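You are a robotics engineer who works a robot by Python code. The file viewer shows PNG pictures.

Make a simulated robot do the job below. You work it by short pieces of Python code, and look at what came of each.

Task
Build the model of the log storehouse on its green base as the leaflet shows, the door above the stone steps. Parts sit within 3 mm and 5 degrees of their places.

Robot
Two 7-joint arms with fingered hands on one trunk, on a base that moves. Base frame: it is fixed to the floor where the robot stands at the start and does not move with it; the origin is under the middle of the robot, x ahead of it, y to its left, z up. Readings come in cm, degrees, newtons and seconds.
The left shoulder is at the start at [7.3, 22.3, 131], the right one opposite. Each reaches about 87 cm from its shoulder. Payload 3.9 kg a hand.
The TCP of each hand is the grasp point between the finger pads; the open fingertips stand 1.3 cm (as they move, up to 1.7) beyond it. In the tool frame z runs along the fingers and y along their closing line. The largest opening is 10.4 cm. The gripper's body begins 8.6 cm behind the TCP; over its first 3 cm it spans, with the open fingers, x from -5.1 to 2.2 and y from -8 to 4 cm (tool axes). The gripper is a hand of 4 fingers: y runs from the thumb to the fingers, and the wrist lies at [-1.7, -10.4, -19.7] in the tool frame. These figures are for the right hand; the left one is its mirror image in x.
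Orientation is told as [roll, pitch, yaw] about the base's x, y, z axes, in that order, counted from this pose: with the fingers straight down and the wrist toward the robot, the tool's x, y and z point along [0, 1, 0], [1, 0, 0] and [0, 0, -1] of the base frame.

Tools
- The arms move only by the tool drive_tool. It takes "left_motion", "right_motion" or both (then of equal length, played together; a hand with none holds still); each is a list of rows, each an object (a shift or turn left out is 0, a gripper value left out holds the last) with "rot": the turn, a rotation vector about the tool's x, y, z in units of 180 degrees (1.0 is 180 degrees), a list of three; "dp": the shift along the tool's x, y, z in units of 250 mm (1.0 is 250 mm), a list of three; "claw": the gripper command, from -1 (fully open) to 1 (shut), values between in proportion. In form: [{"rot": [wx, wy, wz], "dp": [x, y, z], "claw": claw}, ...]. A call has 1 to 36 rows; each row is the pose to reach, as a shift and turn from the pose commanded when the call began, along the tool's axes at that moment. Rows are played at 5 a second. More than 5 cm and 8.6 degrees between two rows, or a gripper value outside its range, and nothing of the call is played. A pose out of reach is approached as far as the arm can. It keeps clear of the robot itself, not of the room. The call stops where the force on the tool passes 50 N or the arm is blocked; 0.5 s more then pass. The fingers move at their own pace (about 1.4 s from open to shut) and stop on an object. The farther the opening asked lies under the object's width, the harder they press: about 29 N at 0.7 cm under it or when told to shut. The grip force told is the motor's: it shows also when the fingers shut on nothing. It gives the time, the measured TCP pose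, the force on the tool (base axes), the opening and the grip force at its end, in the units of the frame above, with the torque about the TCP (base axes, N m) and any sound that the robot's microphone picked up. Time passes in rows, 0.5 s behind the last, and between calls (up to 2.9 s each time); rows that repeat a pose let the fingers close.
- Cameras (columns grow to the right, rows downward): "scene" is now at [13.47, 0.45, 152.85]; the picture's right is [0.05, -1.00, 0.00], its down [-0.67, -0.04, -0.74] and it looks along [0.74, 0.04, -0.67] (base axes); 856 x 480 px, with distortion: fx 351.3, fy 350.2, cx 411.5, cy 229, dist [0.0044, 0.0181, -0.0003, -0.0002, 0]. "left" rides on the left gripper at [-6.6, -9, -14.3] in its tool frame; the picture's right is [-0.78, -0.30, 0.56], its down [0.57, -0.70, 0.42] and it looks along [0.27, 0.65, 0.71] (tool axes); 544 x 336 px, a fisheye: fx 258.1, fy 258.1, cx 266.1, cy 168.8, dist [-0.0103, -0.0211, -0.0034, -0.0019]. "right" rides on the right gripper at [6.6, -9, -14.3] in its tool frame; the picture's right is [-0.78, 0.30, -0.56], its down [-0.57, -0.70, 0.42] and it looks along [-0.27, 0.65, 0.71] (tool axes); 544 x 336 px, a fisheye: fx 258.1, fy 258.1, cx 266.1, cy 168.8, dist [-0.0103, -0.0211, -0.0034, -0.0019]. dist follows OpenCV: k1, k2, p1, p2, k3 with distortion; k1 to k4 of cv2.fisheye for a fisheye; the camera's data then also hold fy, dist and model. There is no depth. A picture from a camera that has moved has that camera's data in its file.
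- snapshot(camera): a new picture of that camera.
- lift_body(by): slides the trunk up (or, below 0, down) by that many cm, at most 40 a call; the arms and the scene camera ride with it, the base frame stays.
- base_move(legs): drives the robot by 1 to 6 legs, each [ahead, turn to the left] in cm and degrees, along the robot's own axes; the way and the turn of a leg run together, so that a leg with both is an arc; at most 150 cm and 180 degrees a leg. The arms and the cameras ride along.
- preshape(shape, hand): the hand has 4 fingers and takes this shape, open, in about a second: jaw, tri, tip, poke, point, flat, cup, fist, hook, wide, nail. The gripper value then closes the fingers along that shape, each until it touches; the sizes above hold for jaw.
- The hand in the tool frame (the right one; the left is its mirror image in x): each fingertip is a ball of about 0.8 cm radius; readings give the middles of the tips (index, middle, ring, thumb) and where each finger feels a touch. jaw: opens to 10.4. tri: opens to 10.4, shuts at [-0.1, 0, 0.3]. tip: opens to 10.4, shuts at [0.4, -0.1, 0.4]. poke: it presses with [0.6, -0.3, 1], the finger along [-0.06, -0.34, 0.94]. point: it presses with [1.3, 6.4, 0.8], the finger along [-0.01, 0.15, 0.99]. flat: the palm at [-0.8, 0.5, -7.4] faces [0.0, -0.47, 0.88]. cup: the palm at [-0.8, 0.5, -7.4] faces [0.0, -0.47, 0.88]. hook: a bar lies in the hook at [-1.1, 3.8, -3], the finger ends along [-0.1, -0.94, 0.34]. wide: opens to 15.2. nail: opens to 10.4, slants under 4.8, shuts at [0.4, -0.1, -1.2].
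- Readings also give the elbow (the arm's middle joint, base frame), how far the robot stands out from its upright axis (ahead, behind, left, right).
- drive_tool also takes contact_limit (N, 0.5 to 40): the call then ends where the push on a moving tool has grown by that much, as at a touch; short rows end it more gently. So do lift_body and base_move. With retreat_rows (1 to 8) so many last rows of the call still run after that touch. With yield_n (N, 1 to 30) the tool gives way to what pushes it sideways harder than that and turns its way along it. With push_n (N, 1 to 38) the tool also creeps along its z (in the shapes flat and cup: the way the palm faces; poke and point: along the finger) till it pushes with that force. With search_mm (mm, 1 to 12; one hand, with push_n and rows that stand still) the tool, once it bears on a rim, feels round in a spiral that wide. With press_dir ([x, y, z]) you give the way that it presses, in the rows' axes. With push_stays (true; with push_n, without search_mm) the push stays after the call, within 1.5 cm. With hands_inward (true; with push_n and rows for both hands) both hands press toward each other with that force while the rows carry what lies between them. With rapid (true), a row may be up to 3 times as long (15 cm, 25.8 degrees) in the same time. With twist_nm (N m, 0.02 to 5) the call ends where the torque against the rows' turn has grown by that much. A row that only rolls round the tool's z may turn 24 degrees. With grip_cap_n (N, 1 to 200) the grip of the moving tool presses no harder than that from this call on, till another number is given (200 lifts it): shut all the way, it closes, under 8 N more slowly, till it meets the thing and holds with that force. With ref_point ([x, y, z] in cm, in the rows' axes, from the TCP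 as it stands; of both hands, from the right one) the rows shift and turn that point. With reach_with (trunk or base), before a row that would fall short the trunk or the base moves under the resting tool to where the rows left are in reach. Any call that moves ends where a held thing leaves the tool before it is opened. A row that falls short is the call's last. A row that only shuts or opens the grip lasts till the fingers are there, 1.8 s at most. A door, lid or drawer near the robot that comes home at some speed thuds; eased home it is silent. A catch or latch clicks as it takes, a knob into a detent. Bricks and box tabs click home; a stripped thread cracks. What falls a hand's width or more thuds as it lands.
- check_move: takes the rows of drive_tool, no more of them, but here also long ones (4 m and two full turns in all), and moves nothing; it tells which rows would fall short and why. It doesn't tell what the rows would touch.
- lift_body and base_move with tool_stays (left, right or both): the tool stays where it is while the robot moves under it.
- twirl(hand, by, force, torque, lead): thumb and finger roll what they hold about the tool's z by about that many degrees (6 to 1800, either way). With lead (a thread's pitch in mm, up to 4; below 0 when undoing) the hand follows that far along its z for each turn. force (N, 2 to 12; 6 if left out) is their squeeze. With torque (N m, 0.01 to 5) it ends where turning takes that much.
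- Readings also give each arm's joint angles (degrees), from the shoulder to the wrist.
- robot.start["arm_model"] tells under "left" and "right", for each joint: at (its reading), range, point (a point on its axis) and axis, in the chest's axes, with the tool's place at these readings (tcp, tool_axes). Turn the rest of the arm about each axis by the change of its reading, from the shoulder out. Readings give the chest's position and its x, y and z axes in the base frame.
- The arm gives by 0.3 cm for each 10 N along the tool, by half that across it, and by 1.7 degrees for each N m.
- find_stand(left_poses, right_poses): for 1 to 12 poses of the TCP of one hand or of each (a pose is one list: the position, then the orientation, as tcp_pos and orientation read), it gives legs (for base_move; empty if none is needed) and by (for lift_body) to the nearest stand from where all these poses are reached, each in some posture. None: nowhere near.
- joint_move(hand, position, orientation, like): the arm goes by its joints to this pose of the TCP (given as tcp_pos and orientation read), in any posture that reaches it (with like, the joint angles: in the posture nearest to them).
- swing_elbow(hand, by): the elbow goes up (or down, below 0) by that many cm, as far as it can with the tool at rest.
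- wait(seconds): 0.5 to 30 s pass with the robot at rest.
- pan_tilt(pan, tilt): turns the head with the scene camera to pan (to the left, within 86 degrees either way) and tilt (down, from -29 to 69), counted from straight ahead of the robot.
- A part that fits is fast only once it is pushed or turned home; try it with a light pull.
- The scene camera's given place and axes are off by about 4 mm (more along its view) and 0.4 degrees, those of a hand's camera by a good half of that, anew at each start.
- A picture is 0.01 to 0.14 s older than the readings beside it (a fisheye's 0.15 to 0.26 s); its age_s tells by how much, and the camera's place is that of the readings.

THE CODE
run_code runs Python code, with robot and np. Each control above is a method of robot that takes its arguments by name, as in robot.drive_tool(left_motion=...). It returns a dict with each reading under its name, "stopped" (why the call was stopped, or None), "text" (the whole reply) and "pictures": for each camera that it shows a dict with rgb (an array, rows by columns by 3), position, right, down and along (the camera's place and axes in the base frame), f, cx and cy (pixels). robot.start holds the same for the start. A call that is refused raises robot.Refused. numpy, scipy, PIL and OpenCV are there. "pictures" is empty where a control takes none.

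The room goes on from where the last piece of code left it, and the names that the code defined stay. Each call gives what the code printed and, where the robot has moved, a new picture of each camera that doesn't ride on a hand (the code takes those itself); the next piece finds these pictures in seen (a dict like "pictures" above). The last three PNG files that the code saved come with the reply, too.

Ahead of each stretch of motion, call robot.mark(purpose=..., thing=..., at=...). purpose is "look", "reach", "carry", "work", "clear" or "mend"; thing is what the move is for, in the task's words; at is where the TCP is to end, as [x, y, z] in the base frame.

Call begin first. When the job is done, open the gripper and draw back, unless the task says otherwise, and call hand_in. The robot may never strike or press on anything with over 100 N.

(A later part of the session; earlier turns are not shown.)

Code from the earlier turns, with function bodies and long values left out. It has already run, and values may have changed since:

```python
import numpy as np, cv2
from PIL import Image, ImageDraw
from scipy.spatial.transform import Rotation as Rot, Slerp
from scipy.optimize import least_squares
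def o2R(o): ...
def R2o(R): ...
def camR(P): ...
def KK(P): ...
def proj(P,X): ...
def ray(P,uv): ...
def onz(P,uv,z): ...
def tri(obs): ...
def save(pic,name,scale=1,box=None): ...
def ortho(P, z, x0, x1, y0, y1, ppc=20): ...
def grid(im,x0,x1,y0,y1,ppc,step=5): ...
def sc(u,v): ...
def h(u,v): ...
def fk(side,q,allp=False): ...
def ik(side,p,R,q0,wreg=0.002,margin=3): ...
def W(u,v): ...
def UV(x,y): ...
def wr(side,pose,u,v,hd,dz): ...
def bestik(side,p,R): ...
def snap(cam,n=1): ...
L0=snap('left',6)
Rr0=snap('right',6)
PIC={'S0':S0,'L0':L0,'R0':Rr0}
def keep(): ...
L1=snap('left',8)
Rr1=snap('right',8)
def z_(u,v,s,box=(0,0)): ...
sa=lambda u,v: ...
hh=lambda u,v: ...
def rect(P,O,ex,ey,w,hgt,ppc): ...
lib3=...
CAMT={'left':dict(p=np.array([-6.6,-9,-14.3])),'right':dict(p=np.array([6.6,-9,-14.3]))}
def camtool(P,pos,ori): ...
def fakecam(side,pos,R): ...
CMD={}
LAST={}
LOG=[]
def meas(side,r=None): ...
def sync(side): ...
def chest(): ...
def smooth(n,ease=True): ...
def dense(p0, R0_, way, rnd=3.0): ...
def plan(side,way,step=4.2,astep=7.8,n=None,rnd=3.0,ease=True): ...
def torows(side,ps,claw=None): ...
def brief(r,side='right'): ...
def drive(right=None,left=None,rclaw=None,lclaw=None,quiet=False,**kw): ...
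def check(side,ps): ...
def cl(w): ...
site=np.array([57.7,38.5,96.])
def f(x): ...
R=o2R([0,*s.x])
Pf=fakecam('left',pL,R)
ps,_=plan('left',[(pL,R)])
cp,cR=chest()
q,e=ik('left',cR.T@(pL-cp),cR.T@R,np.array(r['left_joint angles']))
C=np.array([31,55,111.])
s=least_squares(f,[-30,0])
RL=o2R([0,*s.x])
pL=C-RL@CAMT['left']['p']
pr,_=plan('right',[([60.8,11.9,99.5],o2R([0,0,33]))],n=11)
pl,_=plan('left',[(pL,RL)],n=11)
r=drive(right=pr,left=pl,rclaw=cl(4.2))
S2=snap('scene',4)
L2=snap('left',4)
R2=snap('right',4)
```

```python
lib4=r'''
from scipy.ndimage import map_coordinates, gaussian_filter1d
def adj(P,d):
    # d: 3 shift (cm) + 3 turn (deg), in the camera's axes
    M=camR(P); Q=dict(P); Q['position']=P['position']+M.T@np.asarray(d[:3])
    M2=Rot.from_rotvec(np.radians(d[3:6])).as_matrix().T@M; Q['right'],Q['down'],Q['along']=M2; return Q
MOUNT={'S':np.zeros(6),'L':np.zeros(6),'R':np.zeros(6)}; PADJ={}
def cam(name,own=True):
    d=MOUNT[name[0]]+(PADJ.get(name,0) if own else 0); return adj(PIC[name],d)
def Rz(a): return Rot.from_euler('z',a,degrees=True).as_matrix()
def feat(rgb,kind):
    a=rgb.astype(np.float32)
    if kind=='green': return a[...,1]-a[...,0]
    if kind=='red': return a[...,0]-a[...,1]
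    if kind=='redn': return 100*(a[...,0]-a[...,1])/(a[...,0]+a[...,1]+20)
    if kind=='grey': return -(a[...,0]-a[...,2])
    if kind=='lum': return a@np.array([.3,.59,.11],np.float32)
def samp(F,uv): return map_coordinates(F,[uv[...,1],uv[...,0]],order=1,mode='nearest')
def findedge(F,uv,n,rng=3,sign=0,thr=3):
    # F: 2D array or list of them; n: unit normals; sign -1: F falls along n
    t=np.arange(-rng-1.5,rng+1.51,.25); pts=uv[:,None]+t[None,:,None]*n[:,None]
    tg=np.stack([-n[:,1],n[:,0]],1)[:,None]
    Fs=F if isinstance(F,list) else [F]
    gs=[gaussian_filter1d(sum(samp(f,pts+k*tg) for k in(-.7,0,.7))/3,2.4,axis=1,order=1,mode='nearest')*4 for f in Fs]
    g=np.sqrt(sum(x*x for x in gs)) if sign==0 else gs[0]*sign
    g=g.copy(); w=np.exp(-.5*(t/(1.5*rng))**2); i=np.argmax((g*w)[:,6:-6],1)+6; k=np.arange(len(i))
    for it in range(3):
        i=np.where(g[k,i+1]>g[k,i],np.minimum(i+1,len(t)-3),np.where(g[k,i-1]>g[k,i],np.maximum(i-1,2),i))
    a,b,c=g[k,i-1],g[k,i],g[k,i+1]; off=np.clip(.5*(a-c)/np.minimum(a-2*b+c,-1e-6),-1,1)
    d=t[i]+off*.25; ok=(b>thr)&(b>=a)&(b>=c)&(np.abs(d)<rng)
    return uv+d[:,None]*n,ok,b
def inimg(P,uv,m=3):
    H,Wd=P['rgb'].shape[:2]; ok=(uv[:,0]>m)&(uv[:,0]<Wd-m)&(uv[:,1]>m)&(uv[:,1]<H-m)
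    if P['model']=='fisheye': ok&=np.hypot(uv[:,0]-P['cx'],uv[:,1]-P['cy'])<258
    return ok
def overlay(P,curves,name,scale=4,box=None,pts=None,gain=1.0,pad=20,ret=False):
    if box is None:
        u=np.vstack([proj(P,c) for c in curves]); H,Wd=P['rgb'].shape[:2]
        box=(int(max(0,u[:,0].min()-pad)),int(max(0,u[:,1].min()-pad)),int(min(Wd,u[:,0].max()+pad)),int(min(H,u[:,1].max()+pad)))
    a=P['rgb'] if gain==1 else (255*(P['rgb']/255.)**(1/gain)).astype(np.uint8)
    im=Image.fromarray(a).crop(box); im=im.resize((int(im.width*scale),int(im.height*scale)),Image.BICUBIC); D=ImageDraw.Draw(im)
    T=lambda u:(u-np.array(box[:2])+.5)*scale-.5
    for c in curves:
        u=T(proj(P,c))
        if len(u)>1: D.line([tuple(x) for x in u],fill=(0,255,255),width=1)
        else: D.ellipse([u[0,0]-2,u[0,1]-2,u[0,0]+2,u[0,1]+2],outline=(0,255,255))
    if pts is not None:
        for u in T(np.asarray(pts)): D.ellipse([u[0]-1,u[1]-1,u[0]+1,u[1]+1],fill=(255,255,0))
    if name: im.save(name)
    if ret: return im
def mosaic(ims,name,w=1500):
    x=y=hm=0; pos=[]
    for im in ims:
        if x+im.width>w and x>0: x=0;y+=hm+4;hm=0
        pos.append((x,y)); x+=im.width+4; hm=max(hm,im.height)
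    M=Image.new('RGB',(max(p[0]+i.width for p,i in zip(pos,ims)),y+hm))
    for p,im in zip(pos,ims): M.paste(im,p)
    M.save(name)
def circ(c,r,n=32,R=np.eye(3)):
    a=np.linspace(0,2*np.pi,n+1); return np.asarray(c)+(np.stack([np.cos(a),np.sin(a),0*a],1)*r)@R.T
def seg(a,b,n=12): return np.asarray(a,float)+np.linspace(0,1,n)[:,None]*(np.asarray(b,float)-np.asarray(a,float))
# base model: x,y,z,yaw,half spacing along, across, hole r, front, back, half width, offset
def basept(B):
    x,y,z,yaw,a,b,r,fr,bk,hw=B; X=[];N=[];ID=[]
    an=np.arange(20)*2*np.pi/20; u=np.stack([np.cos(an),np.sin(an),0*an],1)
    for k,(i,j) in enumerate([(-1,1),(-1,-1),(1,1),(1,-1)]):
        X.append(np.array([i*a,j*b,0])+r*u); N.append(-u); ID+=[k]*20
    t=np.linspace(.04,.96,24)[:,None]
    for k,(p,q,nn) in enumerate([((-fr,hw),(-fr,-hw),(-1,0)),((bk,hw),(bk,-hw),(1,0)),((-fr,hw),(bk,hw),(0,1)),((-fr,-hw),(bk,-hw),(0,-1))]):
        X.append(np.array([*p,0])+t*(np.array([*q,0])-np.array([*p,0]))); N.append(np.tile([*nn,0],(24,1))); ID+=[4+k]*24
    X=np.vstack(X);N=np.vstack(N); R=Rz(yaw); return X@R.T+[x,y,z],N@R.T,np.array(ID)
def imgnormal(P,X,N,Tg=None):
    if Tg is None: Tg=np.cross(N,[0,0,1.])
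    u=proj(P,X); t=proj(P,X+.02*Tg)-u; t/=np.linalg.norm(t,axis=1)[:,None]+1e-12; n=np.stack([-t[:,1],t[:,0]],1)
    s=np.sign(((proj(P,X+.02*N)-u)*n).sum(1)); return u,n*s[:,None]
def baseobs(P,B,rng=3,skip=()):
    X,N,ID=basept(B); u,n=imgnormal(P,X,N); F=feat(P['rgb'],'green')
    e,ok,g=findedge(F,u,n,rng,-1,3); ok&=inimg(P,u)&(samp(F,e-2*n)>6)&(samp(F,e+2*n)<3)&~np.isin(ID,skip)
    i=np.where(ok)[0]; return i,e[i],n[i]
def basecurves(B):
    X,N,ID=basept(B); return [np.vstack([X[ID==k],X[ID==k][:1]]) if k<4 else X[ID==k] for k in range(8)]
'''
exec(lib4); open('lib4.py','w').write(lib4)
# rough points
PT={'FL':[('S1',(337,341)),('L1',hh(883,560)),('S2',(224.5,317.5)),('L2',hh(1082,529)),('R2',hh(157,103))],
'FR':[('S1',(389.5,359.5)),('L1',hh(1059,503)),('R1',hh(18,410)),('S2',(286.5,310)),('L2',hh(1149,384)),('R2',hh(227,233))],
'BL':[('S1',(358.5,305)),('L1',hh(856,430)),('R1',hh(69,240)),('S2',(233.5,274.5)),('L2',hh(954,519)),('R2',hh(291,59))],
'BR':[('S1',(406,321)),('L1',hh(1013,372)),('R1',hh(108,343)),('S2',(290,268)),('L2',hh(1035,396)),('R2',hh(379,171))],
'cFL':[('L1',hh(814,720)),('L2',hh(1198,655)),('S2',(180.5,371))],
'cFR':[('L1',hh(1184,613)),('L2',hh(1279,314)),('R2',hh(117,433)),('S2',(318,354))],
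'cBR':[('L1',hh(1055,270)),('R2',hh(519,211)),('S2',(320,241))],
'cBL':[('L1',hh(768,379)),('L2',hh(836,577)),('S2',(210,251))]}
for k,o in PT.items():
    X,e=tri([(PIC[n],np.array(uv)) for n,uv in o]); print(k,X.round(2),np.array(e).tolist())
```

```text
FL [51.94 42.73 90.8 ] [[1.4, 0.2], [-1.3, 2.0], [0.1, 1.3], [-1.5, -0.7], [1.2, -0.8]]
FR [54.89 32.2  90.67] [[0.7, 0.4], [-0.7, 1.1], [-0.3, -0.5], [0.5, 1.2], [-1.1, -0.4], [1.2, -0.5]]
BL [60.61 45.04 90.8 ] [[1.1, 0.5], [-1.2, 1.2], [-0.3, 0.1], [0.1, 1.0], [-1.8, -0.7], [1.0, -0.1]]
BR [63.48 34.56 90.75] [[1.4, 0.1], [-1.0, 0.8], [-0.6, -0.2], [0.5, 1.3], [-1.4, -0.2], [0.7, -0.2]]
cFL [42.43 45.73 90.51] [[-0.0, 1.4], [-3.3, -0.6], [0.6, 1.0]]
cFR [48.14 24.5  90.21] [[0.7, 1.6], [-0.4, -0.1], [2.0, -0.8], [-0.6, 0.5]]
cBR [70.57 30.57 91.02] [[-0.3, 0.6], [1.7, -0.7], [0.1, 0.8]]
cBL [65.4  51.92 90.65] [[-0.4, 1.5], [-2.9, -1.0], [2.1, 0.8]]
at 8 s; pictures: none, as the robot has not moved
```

```python
lib5=r'''
def centroid(P,uv,kind,r=3.0,bg=None):
    F=kind if isinstance(kind,np.ndarray) else feat(P['rgb'],kind); uv=np.array(uv,float)
    for it in range(8):
        g=np.arange(-r,r+.01,.25); U,V=np.meshgrid(g,g); m=np.hypot(U,V)<=r
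        f=samp(F,np.stack([uv[0]+U,uv[1]+V],-1)); lo=np.percentile(f[m],20); w=np.clip(f-(lo+.35*(f[m].max()-lo)),0,None)*m
        uv=uv+np.array([(w*U).sum(),(w*V).sum()])/w.sum()
    return uv
def BA(names,PTS,B,iters=(4,2,1.5),sp=0.04,sr=0.04,skip={},verbose=True):
    global MOUNT,PADJ
    keys=list(PTS); names=list(names); alln=names+sorted({n for k in keys for n,_ in PTS[k]}-set(names))
    X0=np.array([tri([(cam(n),np.array(uv)) for n,uv in PTS[k]])[0] for k in keys]).reshape(-1,3)
    x=np.r_[MOUNT['S'],MOUNT['L'],MOUNT['R'],B,X0.ravel(),np.concatenate([PADJ.get(n,np.zeros(6)) for n in alln])]
    nb=18+len(B); npnt=nb+3*len(keys)
    def cams(x): return {n:adj(PIC[n],x[6*'SLR'.index(n[0]):][:6]+x[npnt+6*i:][:6]) for i,n in enumerate(alln)}
    for rng in iters:
        Cs=cams(x); O={n:baseobs(Cs[n],x[18:nb],rng,skip.get(n,())) for n in names}
        def res(x,det=False):
            Cs=cams(x); X,N,ID=basept(x[18:nb]); out=[]; D={}
            for n in names:
                i,e,nn=O[n]
                if len(i)==0: continue
                d=((proj(Cs[n],X[i])-e)*nn).sum(1); D[n]=d; out.append(np.sign(d)*np.sqrt(2*.16*(np.sqrt(1+d*d/.16)-1))/0.6)
            for j,k in enumerate(keys):
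                for n,uv in PTS[k]:
                    d=proj(Cs[n],x[nb+3*j:][:3])-uv; out.append(d/0.35); D[k+n]=d
            out.append(x[:18]/np.array([.3,.3,.5,.4,.4,.4]+[.2,.2,.25,.22,.22,.22]*2))
            out.append(x[npnt:]/np.tile([sp]*3+[sr]*3,len(alln)))
            return D if det else np.concatenate(out)
        s=least_squares(res,x,method='lm'); x=s.x
    for i,c in enumerate('SLR'): MOUNT[c]=x[6*i:6*i+6].copy()
    for i,n in enumerate(alln): PADJ[n]=x[npnt+6*i:][:6].copy()
    sd=np.sqrt(np.diag(np.linalg.inv(s.jac.T@s.jac)))
    if verbose:
        D=res(x,True)
        for c in 'SLR': print(c,MOUNT[c].round(2),'+-',sd[6*'SLR'.index(c):][:6].round(2))
        print('B',x[18:nb].round(3),'+-',sd[18:nb].round(3))
        for n in alln: print(n,PADJ[n].round(2),(len(D[n]),round(float(np.sqrt(np.mean(D[n]**2))),2)) if n in D else '')
        for j,k in enumerate(keys): print(k,x[nb+3*j:][:3].round(2),[D[k+n].round(1).tolist() for n,_ in PTS[k]])
    return x[18:nb].copy(),{k:x[nb+3*j:][:3].copy() for j,k in enumerate(keys)}
'''
exec(lib5); open('lib5.py','w').write(lib5)
def pegF(n): 
    a=PIC[n]['rgb'].astype(np.float32); return a[...,0]+0.5*(a[...,0]-a[...,2])
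rough={'p1':[('S0',sc(155,465)),('L0',h(680,291)),('R0',h(86,167)),('R1',hh(167,678)),('L1',hh(1325,358)),('R2',hh(551,596)),('S1',(501,391.5))],
'p2':[('S0',sc(648,517)),('L0',h(914,136)),('R0',h(266,343)),('S2',(544.5,315))],
'p3':[('S0',sc(744,499)),('L0',h(934,104)),('R0',h(327,370)),('S2',(574,311.5))],
'p4':[('S0',sc(1017,350)),('R0',z_(957,722,6,(110,70))),('S2',(661,267))]}
ims=[];PTS={}
for k,o in rough.items():
    PTS[k]=[]
    for n,uv in o:
        c=centroid(PIC[n],uv,pegF(n),r={'R2':6,'R1':3.5}.get(n,2.3)); PTS[k].append((n,c))
        b=(int(c[0])-12,int(c[1])-12,int(c[0])+13,int(c[1])+13)
        ims.append(overlay(PIC[n],[],None,8,b,pts=[c],ret=True))
mosaic(ims,'a.png')
B=np.array([57.73,38.63,90.7,15.3,4.47,5.43,0.9,13.0,10.2,11.1])
B,PX=BA(['S1','L1','R1','S2','L2','R2'],PTS,B)
mosaic([overlay(cam(n),basecurves(B),None,3,ret=True,pad=8) for n in ['L1','R2','L2','S2']],'b.png')
```

```text
S [ 0.51  0.14 -0.06 -0.33  0.03  0.09] +- [0.14 0.17 0.12 0.12 0.12 0.09]
L [-0.05  0.18 -0.11 -0.41  0.14 -0.27] +- [0.12 0.1  0.1  0.11 0.14 0.09]
R [-0.04 -0.09  0.07 -0.58  0.03 -0.12] +- [0.09 0.11 0.1  0.12 0.11 0.08]
B [57.699 38.5   90.057 15.351  4.521  5.491  0.83  13.289 10.98  11.122] +- [0.064 0.086 0.114 0.111 0.013 0.014 0.007 0.027 0.028 0.021]
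S1 [ 0.01 -0.01  0.    0.02  0.01 -0.  ] (171, 0.29)
L1 [ 0.01  0.01 -0.   -0.01  0.01  0.  ] (153, 0.36)
R1 [ 0.01 -0.02 -0.03  0.02 -0.01  0.02] (96, 0.4)
S2 [ 0.01 -0.   -0.    0.    0.01 -0.  ] (172, 0.28)
L2 [ 0.01 -0.01 -0.    0.    0.01 -0.01] (79, 0.21)
R2 [-0.02  0.04  0.04 -0.05  0.01 -0.03] (142, 0.57)
L0 [-0.02  0.01 -0.   -0.01 -0.01 -0.  ] 
R0 [ 0.01 -0.01 -0.01  0.01 -0.    0.01] 
S0 [-0.01  0.02  0.   -0.03 -0.02  0.01] 
p1 [61.11 11.9  92.35] [[-0.1, 0.2], [-0.3, 0.2], [-0.1, -0.3], [0.1, 0.5], [-0.3, 0.1], [0.2, 0.3], [-0.3, -0.2]]
p2 [ 59.14 -14.53  92.48] [[0.1, -0.1], [0.0, 0.0], [0.0, -0.0], [-0.1, 0.1]]
p3 [ 60.58 -19.85  92.4 ] [[-0.1, -0.1], [0.1, -0.2], [0.1, 0.2], [-0.2, -0.1]]
p4 [ 75.03 -40.07  90.42] [[-0.1, 0.3], [-0.0, -0.2], [0.2, -0.1]]
at 8 s; pictures: a.png, b.png
```

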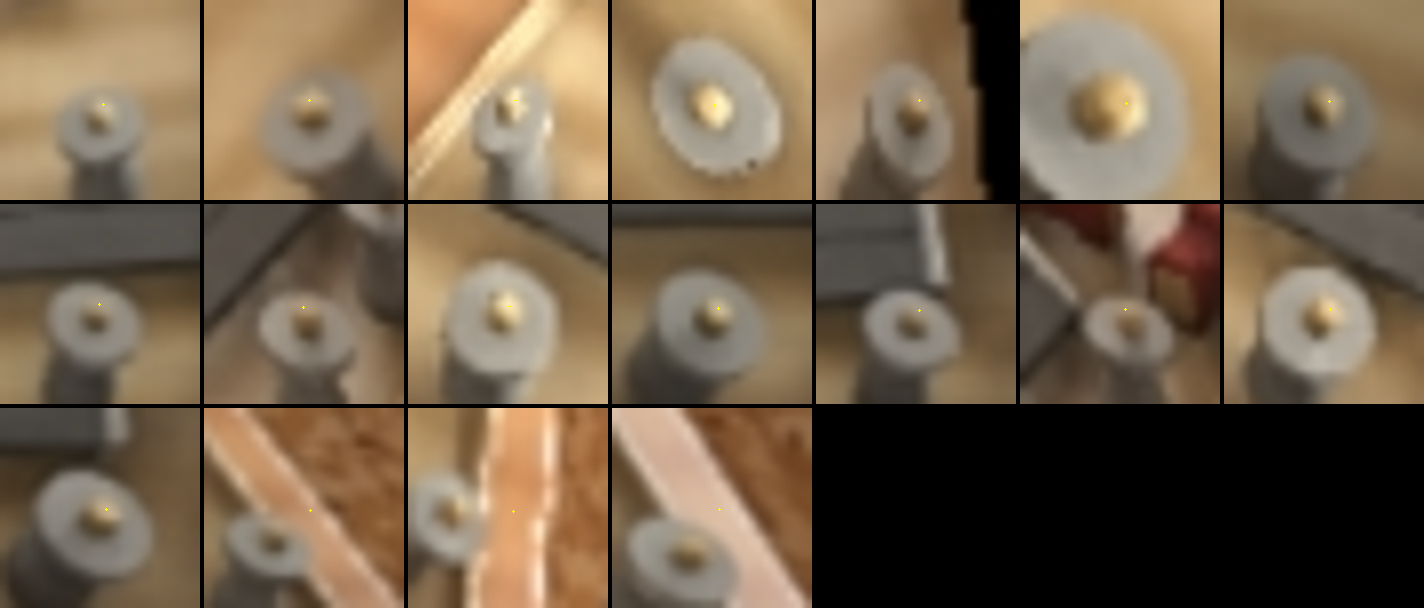

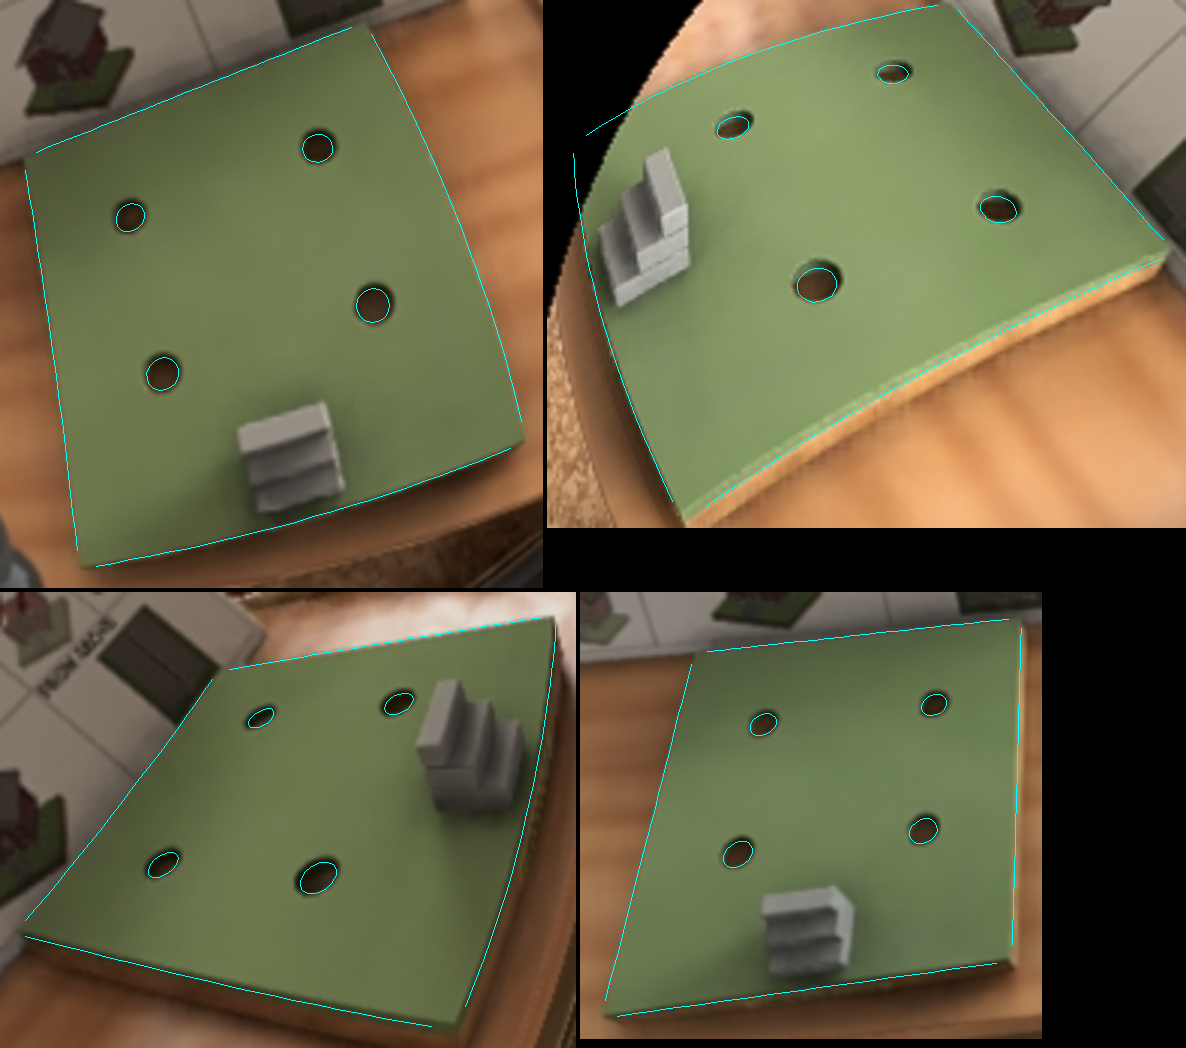

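```python
lib4b=r'''
_basept=basept
GT=0.3
def basept(B,cp=None):
    X,N,ID=_basept(B[:10])
    if cp is not None:
        face=(((cp-X)*N).sum(1)>0)&(ID>=4); X=X.copy(); X[face,2]-=B[10]
    return X,N,ID
def baseobs(P,B,rng=3,skip=()):
    X,N,ID=basept(B,P['position']); u,n=imgnormal(P,X,N); F=feat(P['rgb'],'green'); Lm=feat(P['rgb'],'lum')
    e,ok,g=findedge(F,u,n,rng,-1,3); ok&=(samp(F,e-2*n)>6)&(samp(F,e+2*n)<3)
    e2,ok2,g=findedge(Lm,u,n,rng,-1,8); ok2&=(samp(F,e2-2*n)>6)&(samp(Lm,e2+1.5*n)<.65*samp(Lm,e2-2*n))
    hole=ID<4; e[hole]=e2[hole]; ok[hole]=ok2[hole]; ok&=inimg(P,u)&~np.isin(ID,skip)
    i=np.where(ok)[0]; return i,e[i],n[i]
def basecurves(B,cp=None):
    X,N,ID=basept(B,cp); return [np.vstack([X[ID==k],X[ID==k][:1]]) if k<4 else X[ID==k] for k in range(8)]
'''
exec(lib4b)
lib5=lib5.replace("Cs=cams(x); X,N,ID=basept(x[18:nb]); out=[]; D={}","Cs=cams(x); out=[]; D={}").replace("if len(i)==0: continue","if len(i)==0: continue\n                X,N,ID=basept(x[18:nb],Cs[n]['position'])")
exec(lib5)
del PTS['p4']
B=np.r_[B,0.3]; B[2]+=0.2; B[6]=0.95
B,PX=BA(['S1','L1','R1','S2','L2','R2'],PTS,B,iters=(2.5,1.5,1.2))
mosaic([overlay(cam(n),basecurves(B,cam(n)['position']),None,3,ret=True,pad=8) for n in ['L1','R2','L2','S2']],'b.png')
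ims=[]
for n,sc_ in (('R2',12),('L1',12),('L2',16),('L0',12),('R1',12),('R0',12)):
    c=proj(cam(n),PX['p1']-[0,0,2]); w=300//sc_; ims.append(overlay(cam(n),[],None,sc_*.8,(int(c[0])-w,int(c[1])-w,int(c[0])+w,int(c[1])+w),ret=True))
mosaic(ims,'a.png')
```

```text
S [ 0.45  0.1  -0.17 -0.23  0.08 -0.  ] +- [0.15 0.17 0.12 0.13 0.12 0.09]
L [-0.19  0.16 -0.03 -0.31  0.25 -0.41] +- [0.12 0.1  0.09 0.1  0.13 0.09]
R [ 0.09  0.01  0.19 -0.36 -0.06 -0.05] +- [0.09 0.11 0.1  0.12 0.11 0.08]
B [57.816 38.522 90.348 15.395  4.509  5.5    0.998 13.235 10.809 11.016
  0.581] +- [0.064 0.085 0.114 0.109 0.012 0.013 0.006 0.03  0.027 0.023 0.052]
S1 [ 0.01 -0.01  0.01  0.02  0.01 -0.01] (172, 0.27)
L1 [ 0.04  0.01  0.02 -0.01  0.02 -0.  ] (156, 0.2)
R1 [-0.01  0.   -0.03  0.   -0.03 -0.01] (88, 0.2)
S2 [ 0.01 -0.   -0.01  0.    0.    0.01] (172, 0.27)
L2 [-0.03 -0.02 -0.02  0.01 -0.   -0.02] (120, 0.21)
R2 [-0.    0.02  0.04 -0.03  0.02 -0.01] (136, 0.19)
L0 [-0.01  0.01 -0.   -0.   -0.01  0.  ] 
R0 [ 0.01 -0.02 -0.    0.01  0.01  0.02] 
S0 [-0.01  0.02 -0.   -0.02 -0.01  0.  ] 
p1 [61.24 11.9  92.4 ] [[-0.0, 0.3], [-0.3, 0.1], [-0.0, -0.3], [0.1, 0.3], [-0.2, 0.2], [0.2, 0.3], [-0.2, -0.2]]
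p2 [ 59.28 -14.58  92.56] [[0.0, 0.0], [0.1, 0.1], [0.1, -0.2], [-0.0, 0.1]]
p3 [ 60.71 -19.88  92.52] [[-0.2, 0.0], [0.2, -0.1], [0.1, 0.1], [-0.1, -0.1]]
at 8 s; pictures: b.png, a.png
```

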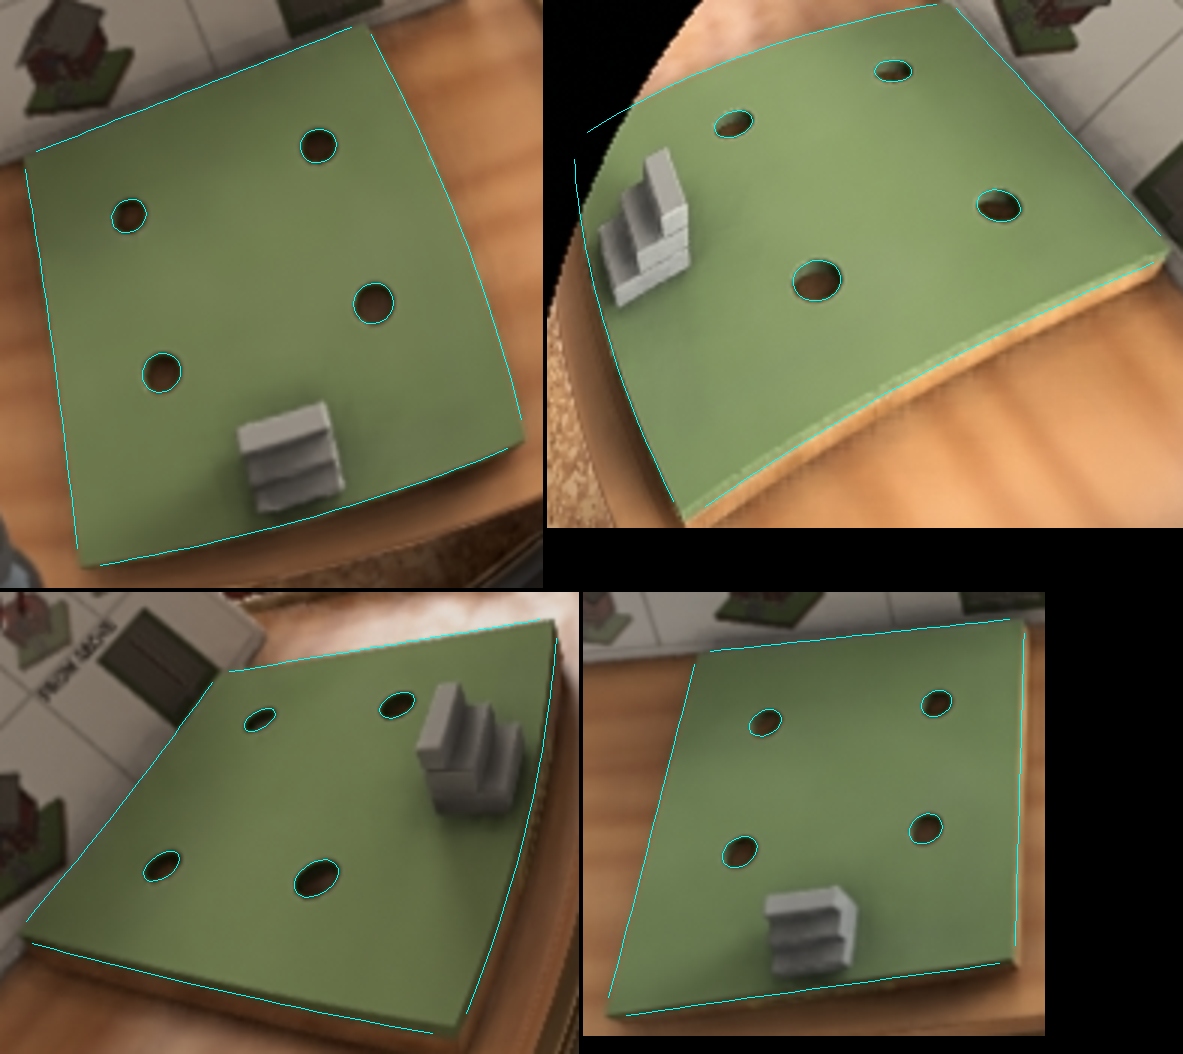

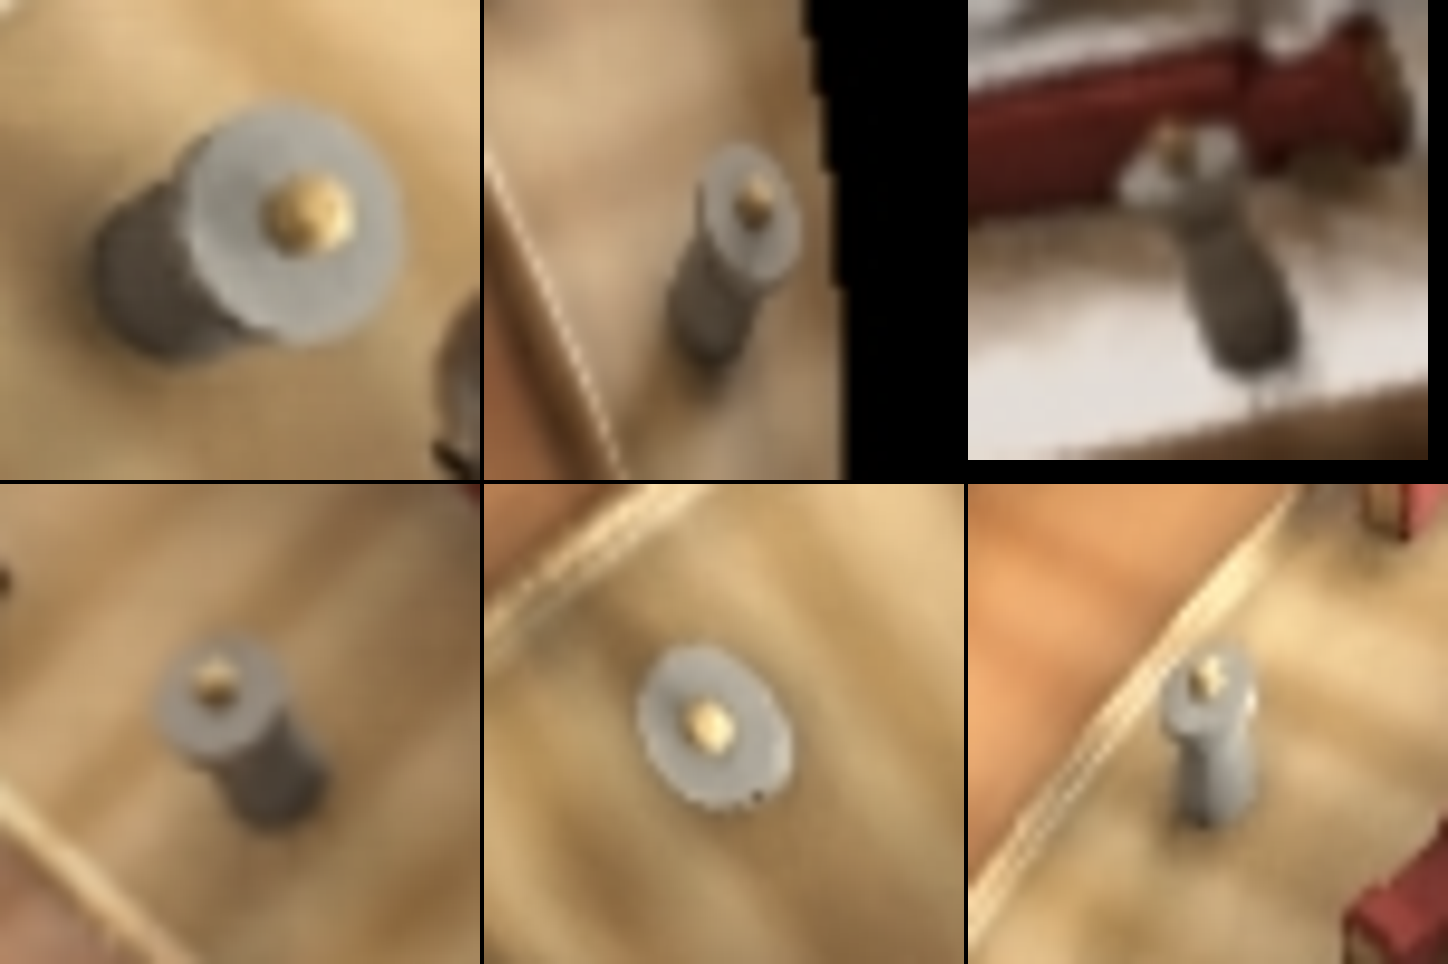

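```python
def capobs(P,c,rc,rng=2.5,R=np.eye(3)):
    an=np.arange(36)*2*np.pi/36; N=np.stack([np.cos(an),np.sin(an),0*an],1)@R.T; X=c+rc*N
    u,n=imgnormal(P,X,N,np.cross(N,R[:,2])); a=P['rgb'].astype(np.float32)
    e,ok,g=findedge([a[...,0],a[...,1],a[...,2]],u,n,rng,0,6); i=np.where(ok&inimg(P,u))[0]
    return N[i],e[i],n[i]
def fitcap(names,c,rc,free=(0,1,2,3),rngs=(3,2,1.5)):
    x=np.r_[c,rc].astype(float); free=list(free)
    for rng in rngs:
        O={n:capobs(cam(n),x[:3],x[3],rng) for n in names}
        def res(y):
            xx=x.copy(); xx[free]=y
            return np.concatenate([((proj(cam(n),xx[:3]+xx[3]*O[n][0])-O[n][1])*O[n][2]).sum(1) for n in names])
        s=least_squares(res,x[free],loss='cauchy',f_scale=.35); x[free]=s.x
    return x,np.median(np.abs(s.fun))
x,e=fitcap(['R2','R1','L1','L0','S1','R0','S0'],PX['p1']-[0,0,.5],1.15); print(x,e); cap1=x
def postcurves(c,rc=1.15,H=3.2,rf=.9,R=np.eye(3)):
    z=R[:,2]; return [circ(c,rc,R=R),circ(c-.4*z,rc,R=R),circ(c-H*z,rf,R=R),(c+.5*z)[None]]
ims=[]
for n,sc_ in (('R2',12),('L1',12),('L2',16),('L0',12),('S1',16),('R0',12)):
    c=proj(cam(n),PX['p1']-[0,0,2]); w=300//sc_; ims.append(overlay(cam(n),postcurves(x[:3],x[3]),None,sc_*.8,(int(c[0])-w,int(c[1])-w,int(c[0])+w,int(c[1])+w),ret=True))
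mosaic(ims,'a.png')
def ball(P,c,r=.8):
    d=c-P['position']; d/=np.linalg.norm(d); a=np.cross(d,[0.3,.5,.8]); a/=np.linalg.norm(a); return circ(c,r,R=np.stack([a,np.cross(d,a),d],1))
def tipballs(P,side='right',r=None):
    r=r or LAST['r']; p,R=meas(side,r); return [ball(P,p+R@np.array(t)) for t in r[side+'_fingertips']]
overlay(cam('R2'),tipballs(cam('R2')),'b.png',7,(190,150,340,300),gain=1.6)
print(camtool(PIC['R2'],r['right_tcp_pos'],r['right_orientation']))
```

```text
[61.11646266 12.00690693 91.92667758  1.20264451] 0.17582908005077602
(array([  6.74369399,  -8.89505432, -14.56      ]), array([[-0.77564825,  0.29500723, -0.55797897],
       [-0.57204152, -0.7021577 ,  0.42396116],
       [-0.26671762,  0.64803187,  0.71338377]]))
at 8 s; pictures: a.png, b.png
```

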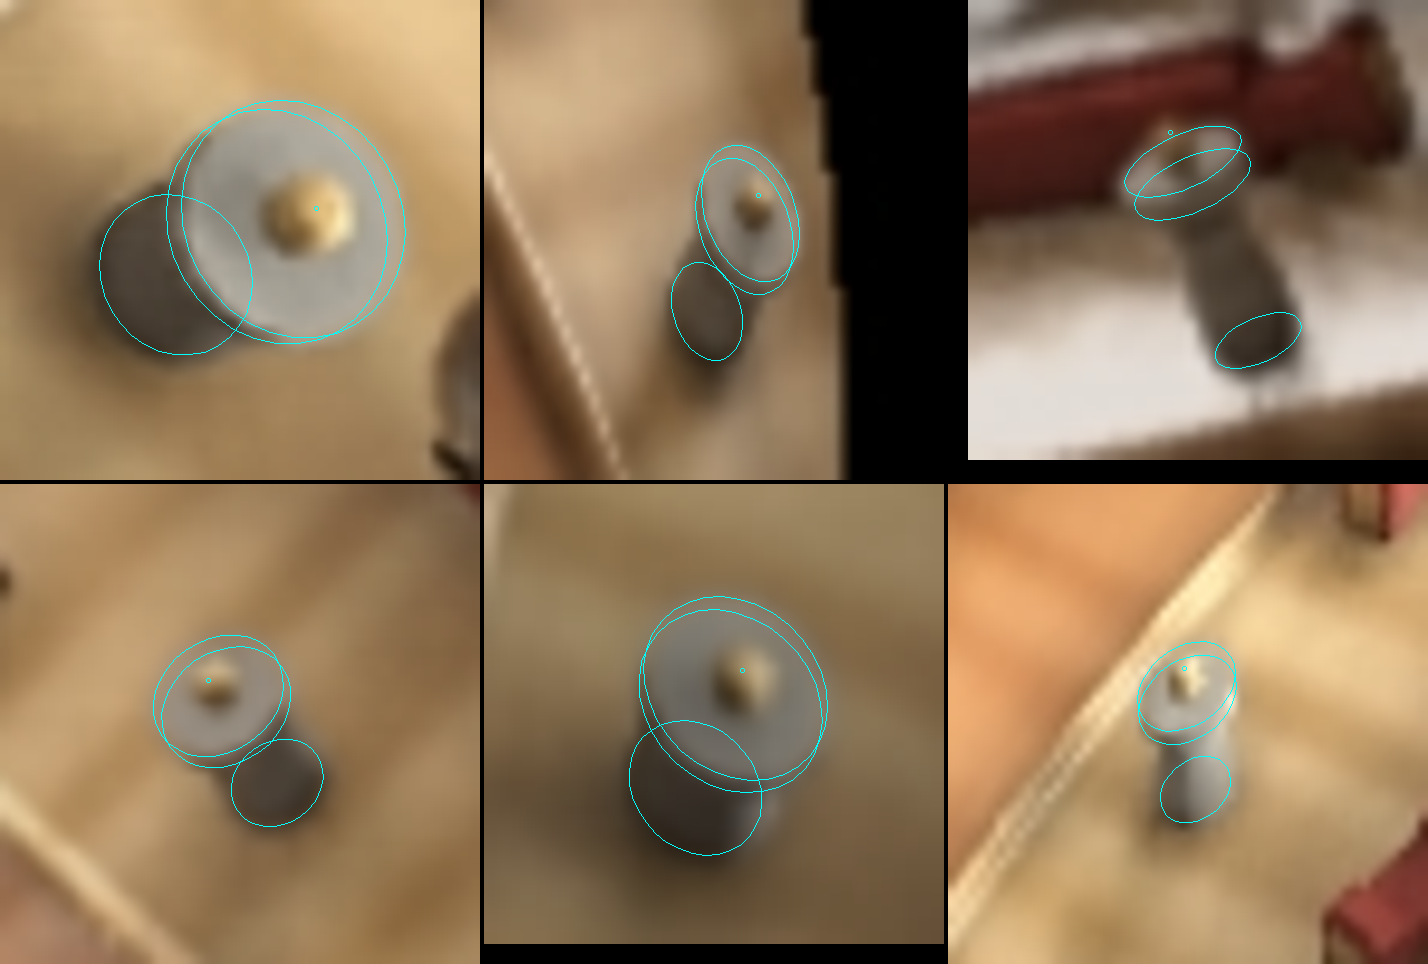

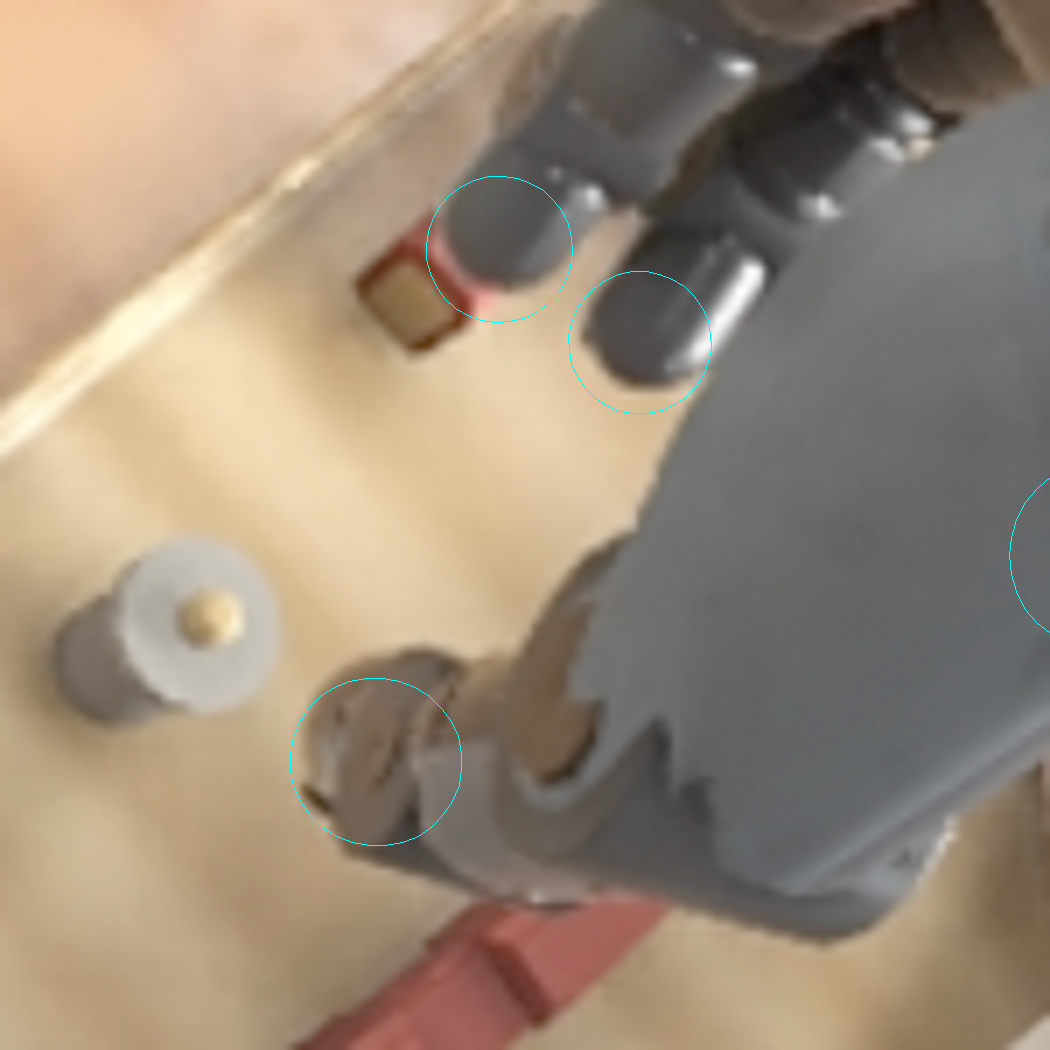

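```python
lib6=r'''
CT={'right':[],'left':[]}
def nomtool(side):
    ps=np.array([c[0] for c in CT[side]]); M=Rot.from_matrix(np.array([c[1] for c in CT[side]])).mean().as_matrix()
    nom=np.array([6.6 if side=='right' else -6.6,-9,-14.3]); n=len(ps)
    return (ps.sum(0)/.08**2+nom/.03**2)/(n/.08**2+1/.03**2),M
def toolpose(P,side='right'):
    p,M=nomtool(side); R=camR(P).T@M; return P['position']-R@p,R
CNT=[2]
def look(n=3,others=False,side='right'):
    CNT[0]+=1; k=CNT[0]; nm=side[0].upper()+str(k); P=snap(side,n); PIC[nm]=P; r=LAST['r']
    CT[side].append(camtool(P,r[side+'_tcp_pos'],r[side+'_orientation'])); P['tips']=np.array(r[side+'_fingertips'])
    old=CMD[side]; CMD[side]=toolpose(P,side)
    print(nm,'tool',CMD[side][0].round(2),R2o(CMD[side][1]).round(2),' vs cmd',(CMD[side][0]-old[0]).round(2),np.degrees(Rot.from_matrix(CMD[side][1]@old[1].T).as_rotvec()).round(2))
    if others: PIC['L%d'%k]=snap('left',n); PIC['S%d'%k]=snap('scene',n)
    return nm
def hold(side='right',n=1): return [CMD[side]]*n
'''
exec(lib6)
CT['right']=[camtool(Rr0,robot.start['right_tcp_pos'],robot.start['right_orientation']),camtool(Rr1,[77.29,6.94,116.56],[0,0,32.9]),camtool(Rr1,[77.28,6.91,116.57],[0,0,32.9]),camtool(R2,r['right_tcp_pos'],r['right_orientation'])]
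CT['left']=[camtool(L0,robot.start['left_tcp_pos'],robot.start['left_orientation']),camtool(L2,r['left_tcp_pos'],r['left_orientation'])]
print(nomtool('right'))
for n in ('R0','R1','R2'):
    p,R=toolpose(PIC[n]); print(p.round(2),R2o(R).round(2))
CMD['right']=toolpose(PIC['R2'])
x,e=fitcap(['R2'],cap1[:3],cap1[3],free=(0,1)); print(x,e)
Rg=o2R([0,0,33]); g=np.array([x[0],x[1],91.95])-Rg@np.array([-0.1,0.07,0])
print(g)
ps,_=plan('right',[(g+[0,0,2.5],Rg),(g,Rg)],step=2.5,rnd=1)
r=drive(right=ps,contact_limit=None) if False else drive(right=ps)
nm=look()
x,e=fitcap([nm],x[:3],x[3],free=(0,1)); print(x,e); p,R=CMD['right']; print('in tool',R.T@(x[:3]-p))
overlay(cam(nm),tipballs(cam(nm))+postcurves(x[:3],x[3]),'b.png',7,(190,150,340,300),gain=1.4)
```

```text
(array([  6.59568909,  -8.97993776, -14.3387    ]), array([[-0.77615985,  0.29467133, -0.55744479],
       [-0.57154073, -0.7021735 ,  0.4246099 ],
       [-0.2663026 ,  0.64816756,  0.71341555]]))
[ 50.78 -27.22 116.64] [ 0.01 -0.06  0.14]
[ 77.36   6.88 116.61] [2.000e-02 2.000e-02 3.277e+01]
[60.89 11.95 99.61] [-5.000e-02  2.000e-02  3.281e+01]
[61.10614422 11.99771348 91.92667758  1.20264451] 0.1344081609850584
[60.99297338 12.04345581 91.95      ]
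t 9.5 stop None | right [61.06, 11.85, 91.87] [0.0, 0.1, 32.9] F [-0.3, -0.6, -0.4] T [0.0, 0.03, -0.01] w 4.24 f 0.1
   q [-16.1, 28.3, -38.3, 131.9, -13.3, -74.0, 44.0] elbow [38.79, -26.21, 105.16] tips [[0.88, 2.9, 0.4], [-1.07, 2.89, 0.3], [-2.9, -0.66, -5.42], [0.11, -3.01, 0.27]] chest z 131.03
   > right joints allow a turn about the tool's z of: [70.0, -310.0]
   meas-cmd [ 0.07 -0.19 -0.08] [-0.05  0.08 -0.1 ]
R3 tool [61.01 11.88 91.86] [-3.000e-02  6.000e-02  3.285e+01]  vs cmd [ 0.01 -0.16 -0.09] [-0.06  0.04 -0.15]
[60.72407315 11.89671259 91.92667758  1.20264451] 0.3085099386397386
in tool [ 0.16530806 -0.23087209 -0.07013669]
at 10 s; pictures: scene, b.png
```

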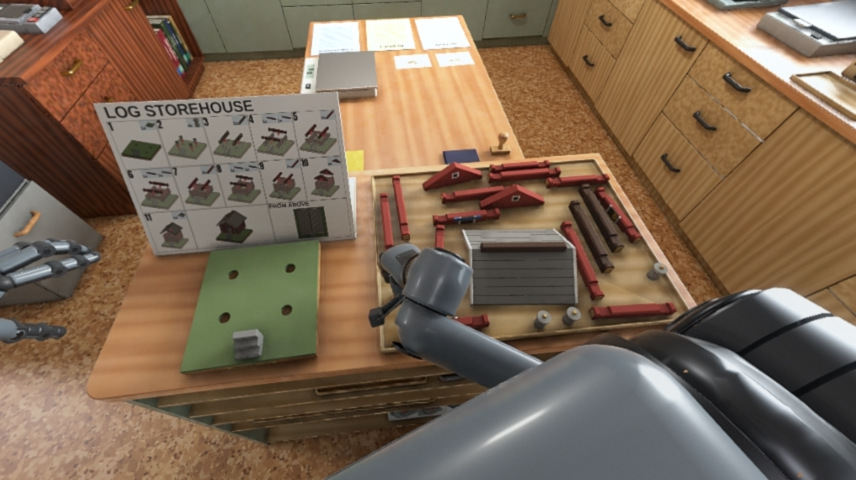

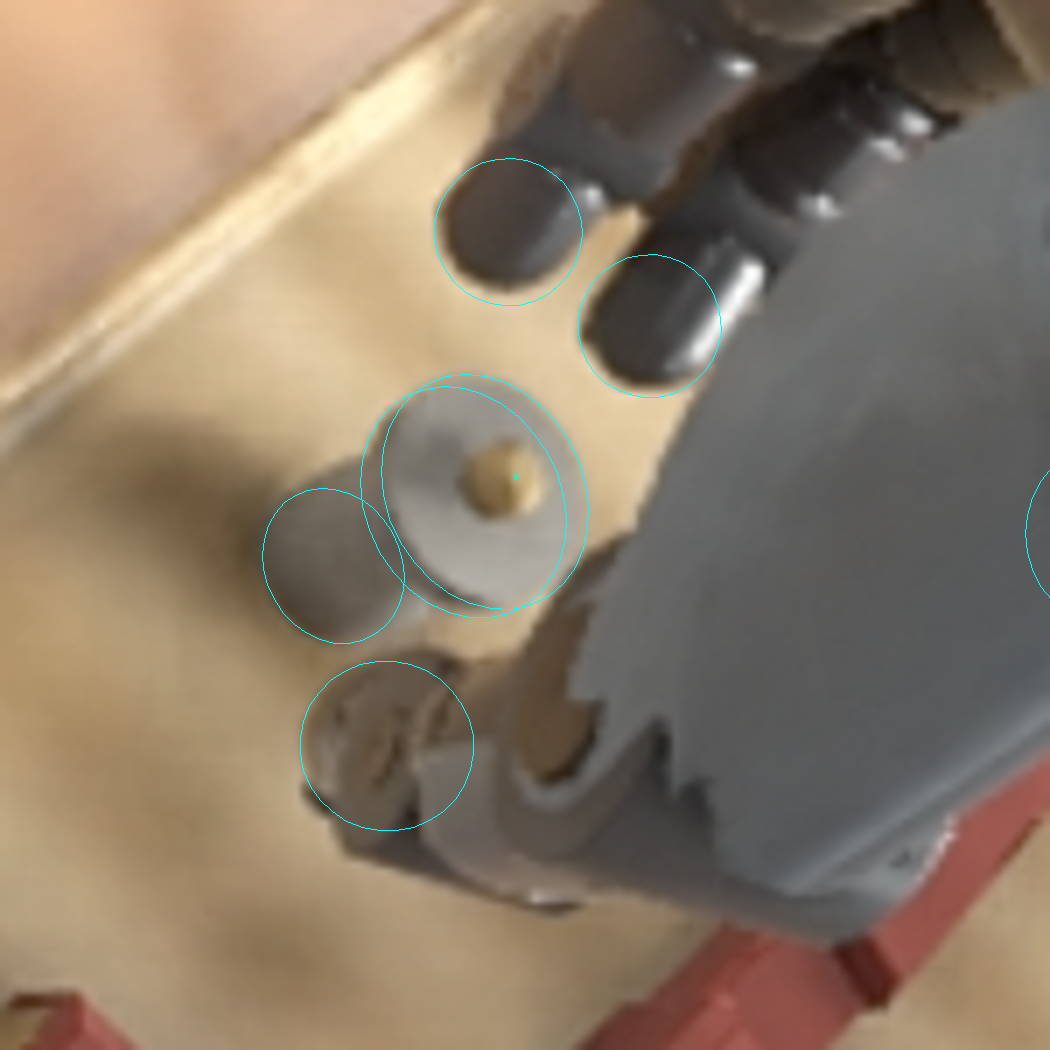

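```python
PIC['L3']=snap('left',3); PIC['S3']=snap('scene',3)
for n in ('L2','L3','S2','S3'): print(n,PIC[n]['position'],PIC[n]['along'])
print(r['left_tcp_pos'],r['chest position'],r['robot x, y, heading'])
def locate(n,B,sp=.15,sr=.1,rngs=(4,2,1.5),skip=()):
    d=np.zeros(6); m=MOUNT[n[0]]
    for rng in rngs:
        P=adj(PIC[n],m+d); i,e,nn=baseobs(P,B,rng,skip); X,_,ID=basept(B,P['position'])
        def res(d):
            q=((proj(adj(PIC[n],m+d),X[i])-e)*nn).sum(1)
            return np.r_[np.sign(q)*np.sqrt(2*.16*(np.sqrt(1+q*q/.16)-1))/0.6,d/np.array([sp]*3+[sr]*3)]
        s=least_squares(res,d); d=s.x
    PADJ[n]=d; print(n,'world shift',(camR(PIC[n]).T@d[:3]).round(2),'rot',(camR(PIC[n]).T@d[3:]).round(2),len(i),'rms',np.sqrt(np.mean((s.fun[:-6]*.6)**2)).round(2)); return d
for n in ('R3','R2','L3','S3'): locate(n,B)
x2,e=fitcap(['R3'],x[:3],x[3],free=(0,1)); print(x2,e)
x2,e=fitcap(['R3','R2'],x[:3],x[3]); print(x2,e)
a=overlay(cam('R3'),basecurves(B,cam('R3')['position'])+postcurves(cap1[:3],1.2),'a.png',2.7,(0,0,544,336))
c=proj(cam('L3'),cap1[:3]); overlay(cam('L3'),postcurves(cap1[:3],1.2)+tipballs(cam('L3')),'l.png',10,(int(c[0])-50,int(c[1])-50,int(c[0])+50,int(c[1])+40),gain=1.5)
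```

```text
L2 [ 30.93  55.2  110.89] [ 0.9816 -0.043  -0.1858]
L3 [ 30.94  55.17 110.89] [ 0.9815 -0.0419 -0.1866]
S2 [ 31.44   5.97 151.31] [ 0.5964  0.0811 -0.7986]
S3 [ 31.43   5.99 151.31] [ 0.5964  0.081  -0.7986]
[47.86, 56.57, 104.84] [19.91, 2.35, 131.03] [19.93, 2.19, 32.8]
R3 world shift [-0.01  0.19  0.37] rot [ 0.05 -0.02 -0.06] 66 rms 0.21
R2 world shift [ 0.01  0.02 -0.08] rot [-0.03 -0.02 -0.04] 136 rms 0.16
L3 world shift [-0.03  0.09  0.05] rot [-0.01  0.02  0.02] 120 rms 0.17
S3 world shift [-0.03 -0.04  0.07] rot [-0.   -0.01 -0.  ] 173 rms 0.21
[61.04154021 12.08733137 91.92667758  1.20264451] 0.1807860169116182
[61.18343579 12.05743462 91.73886039  1.2111629 ] 0.20227523918115597
at 10 s; pictures: a.png, l.png
```

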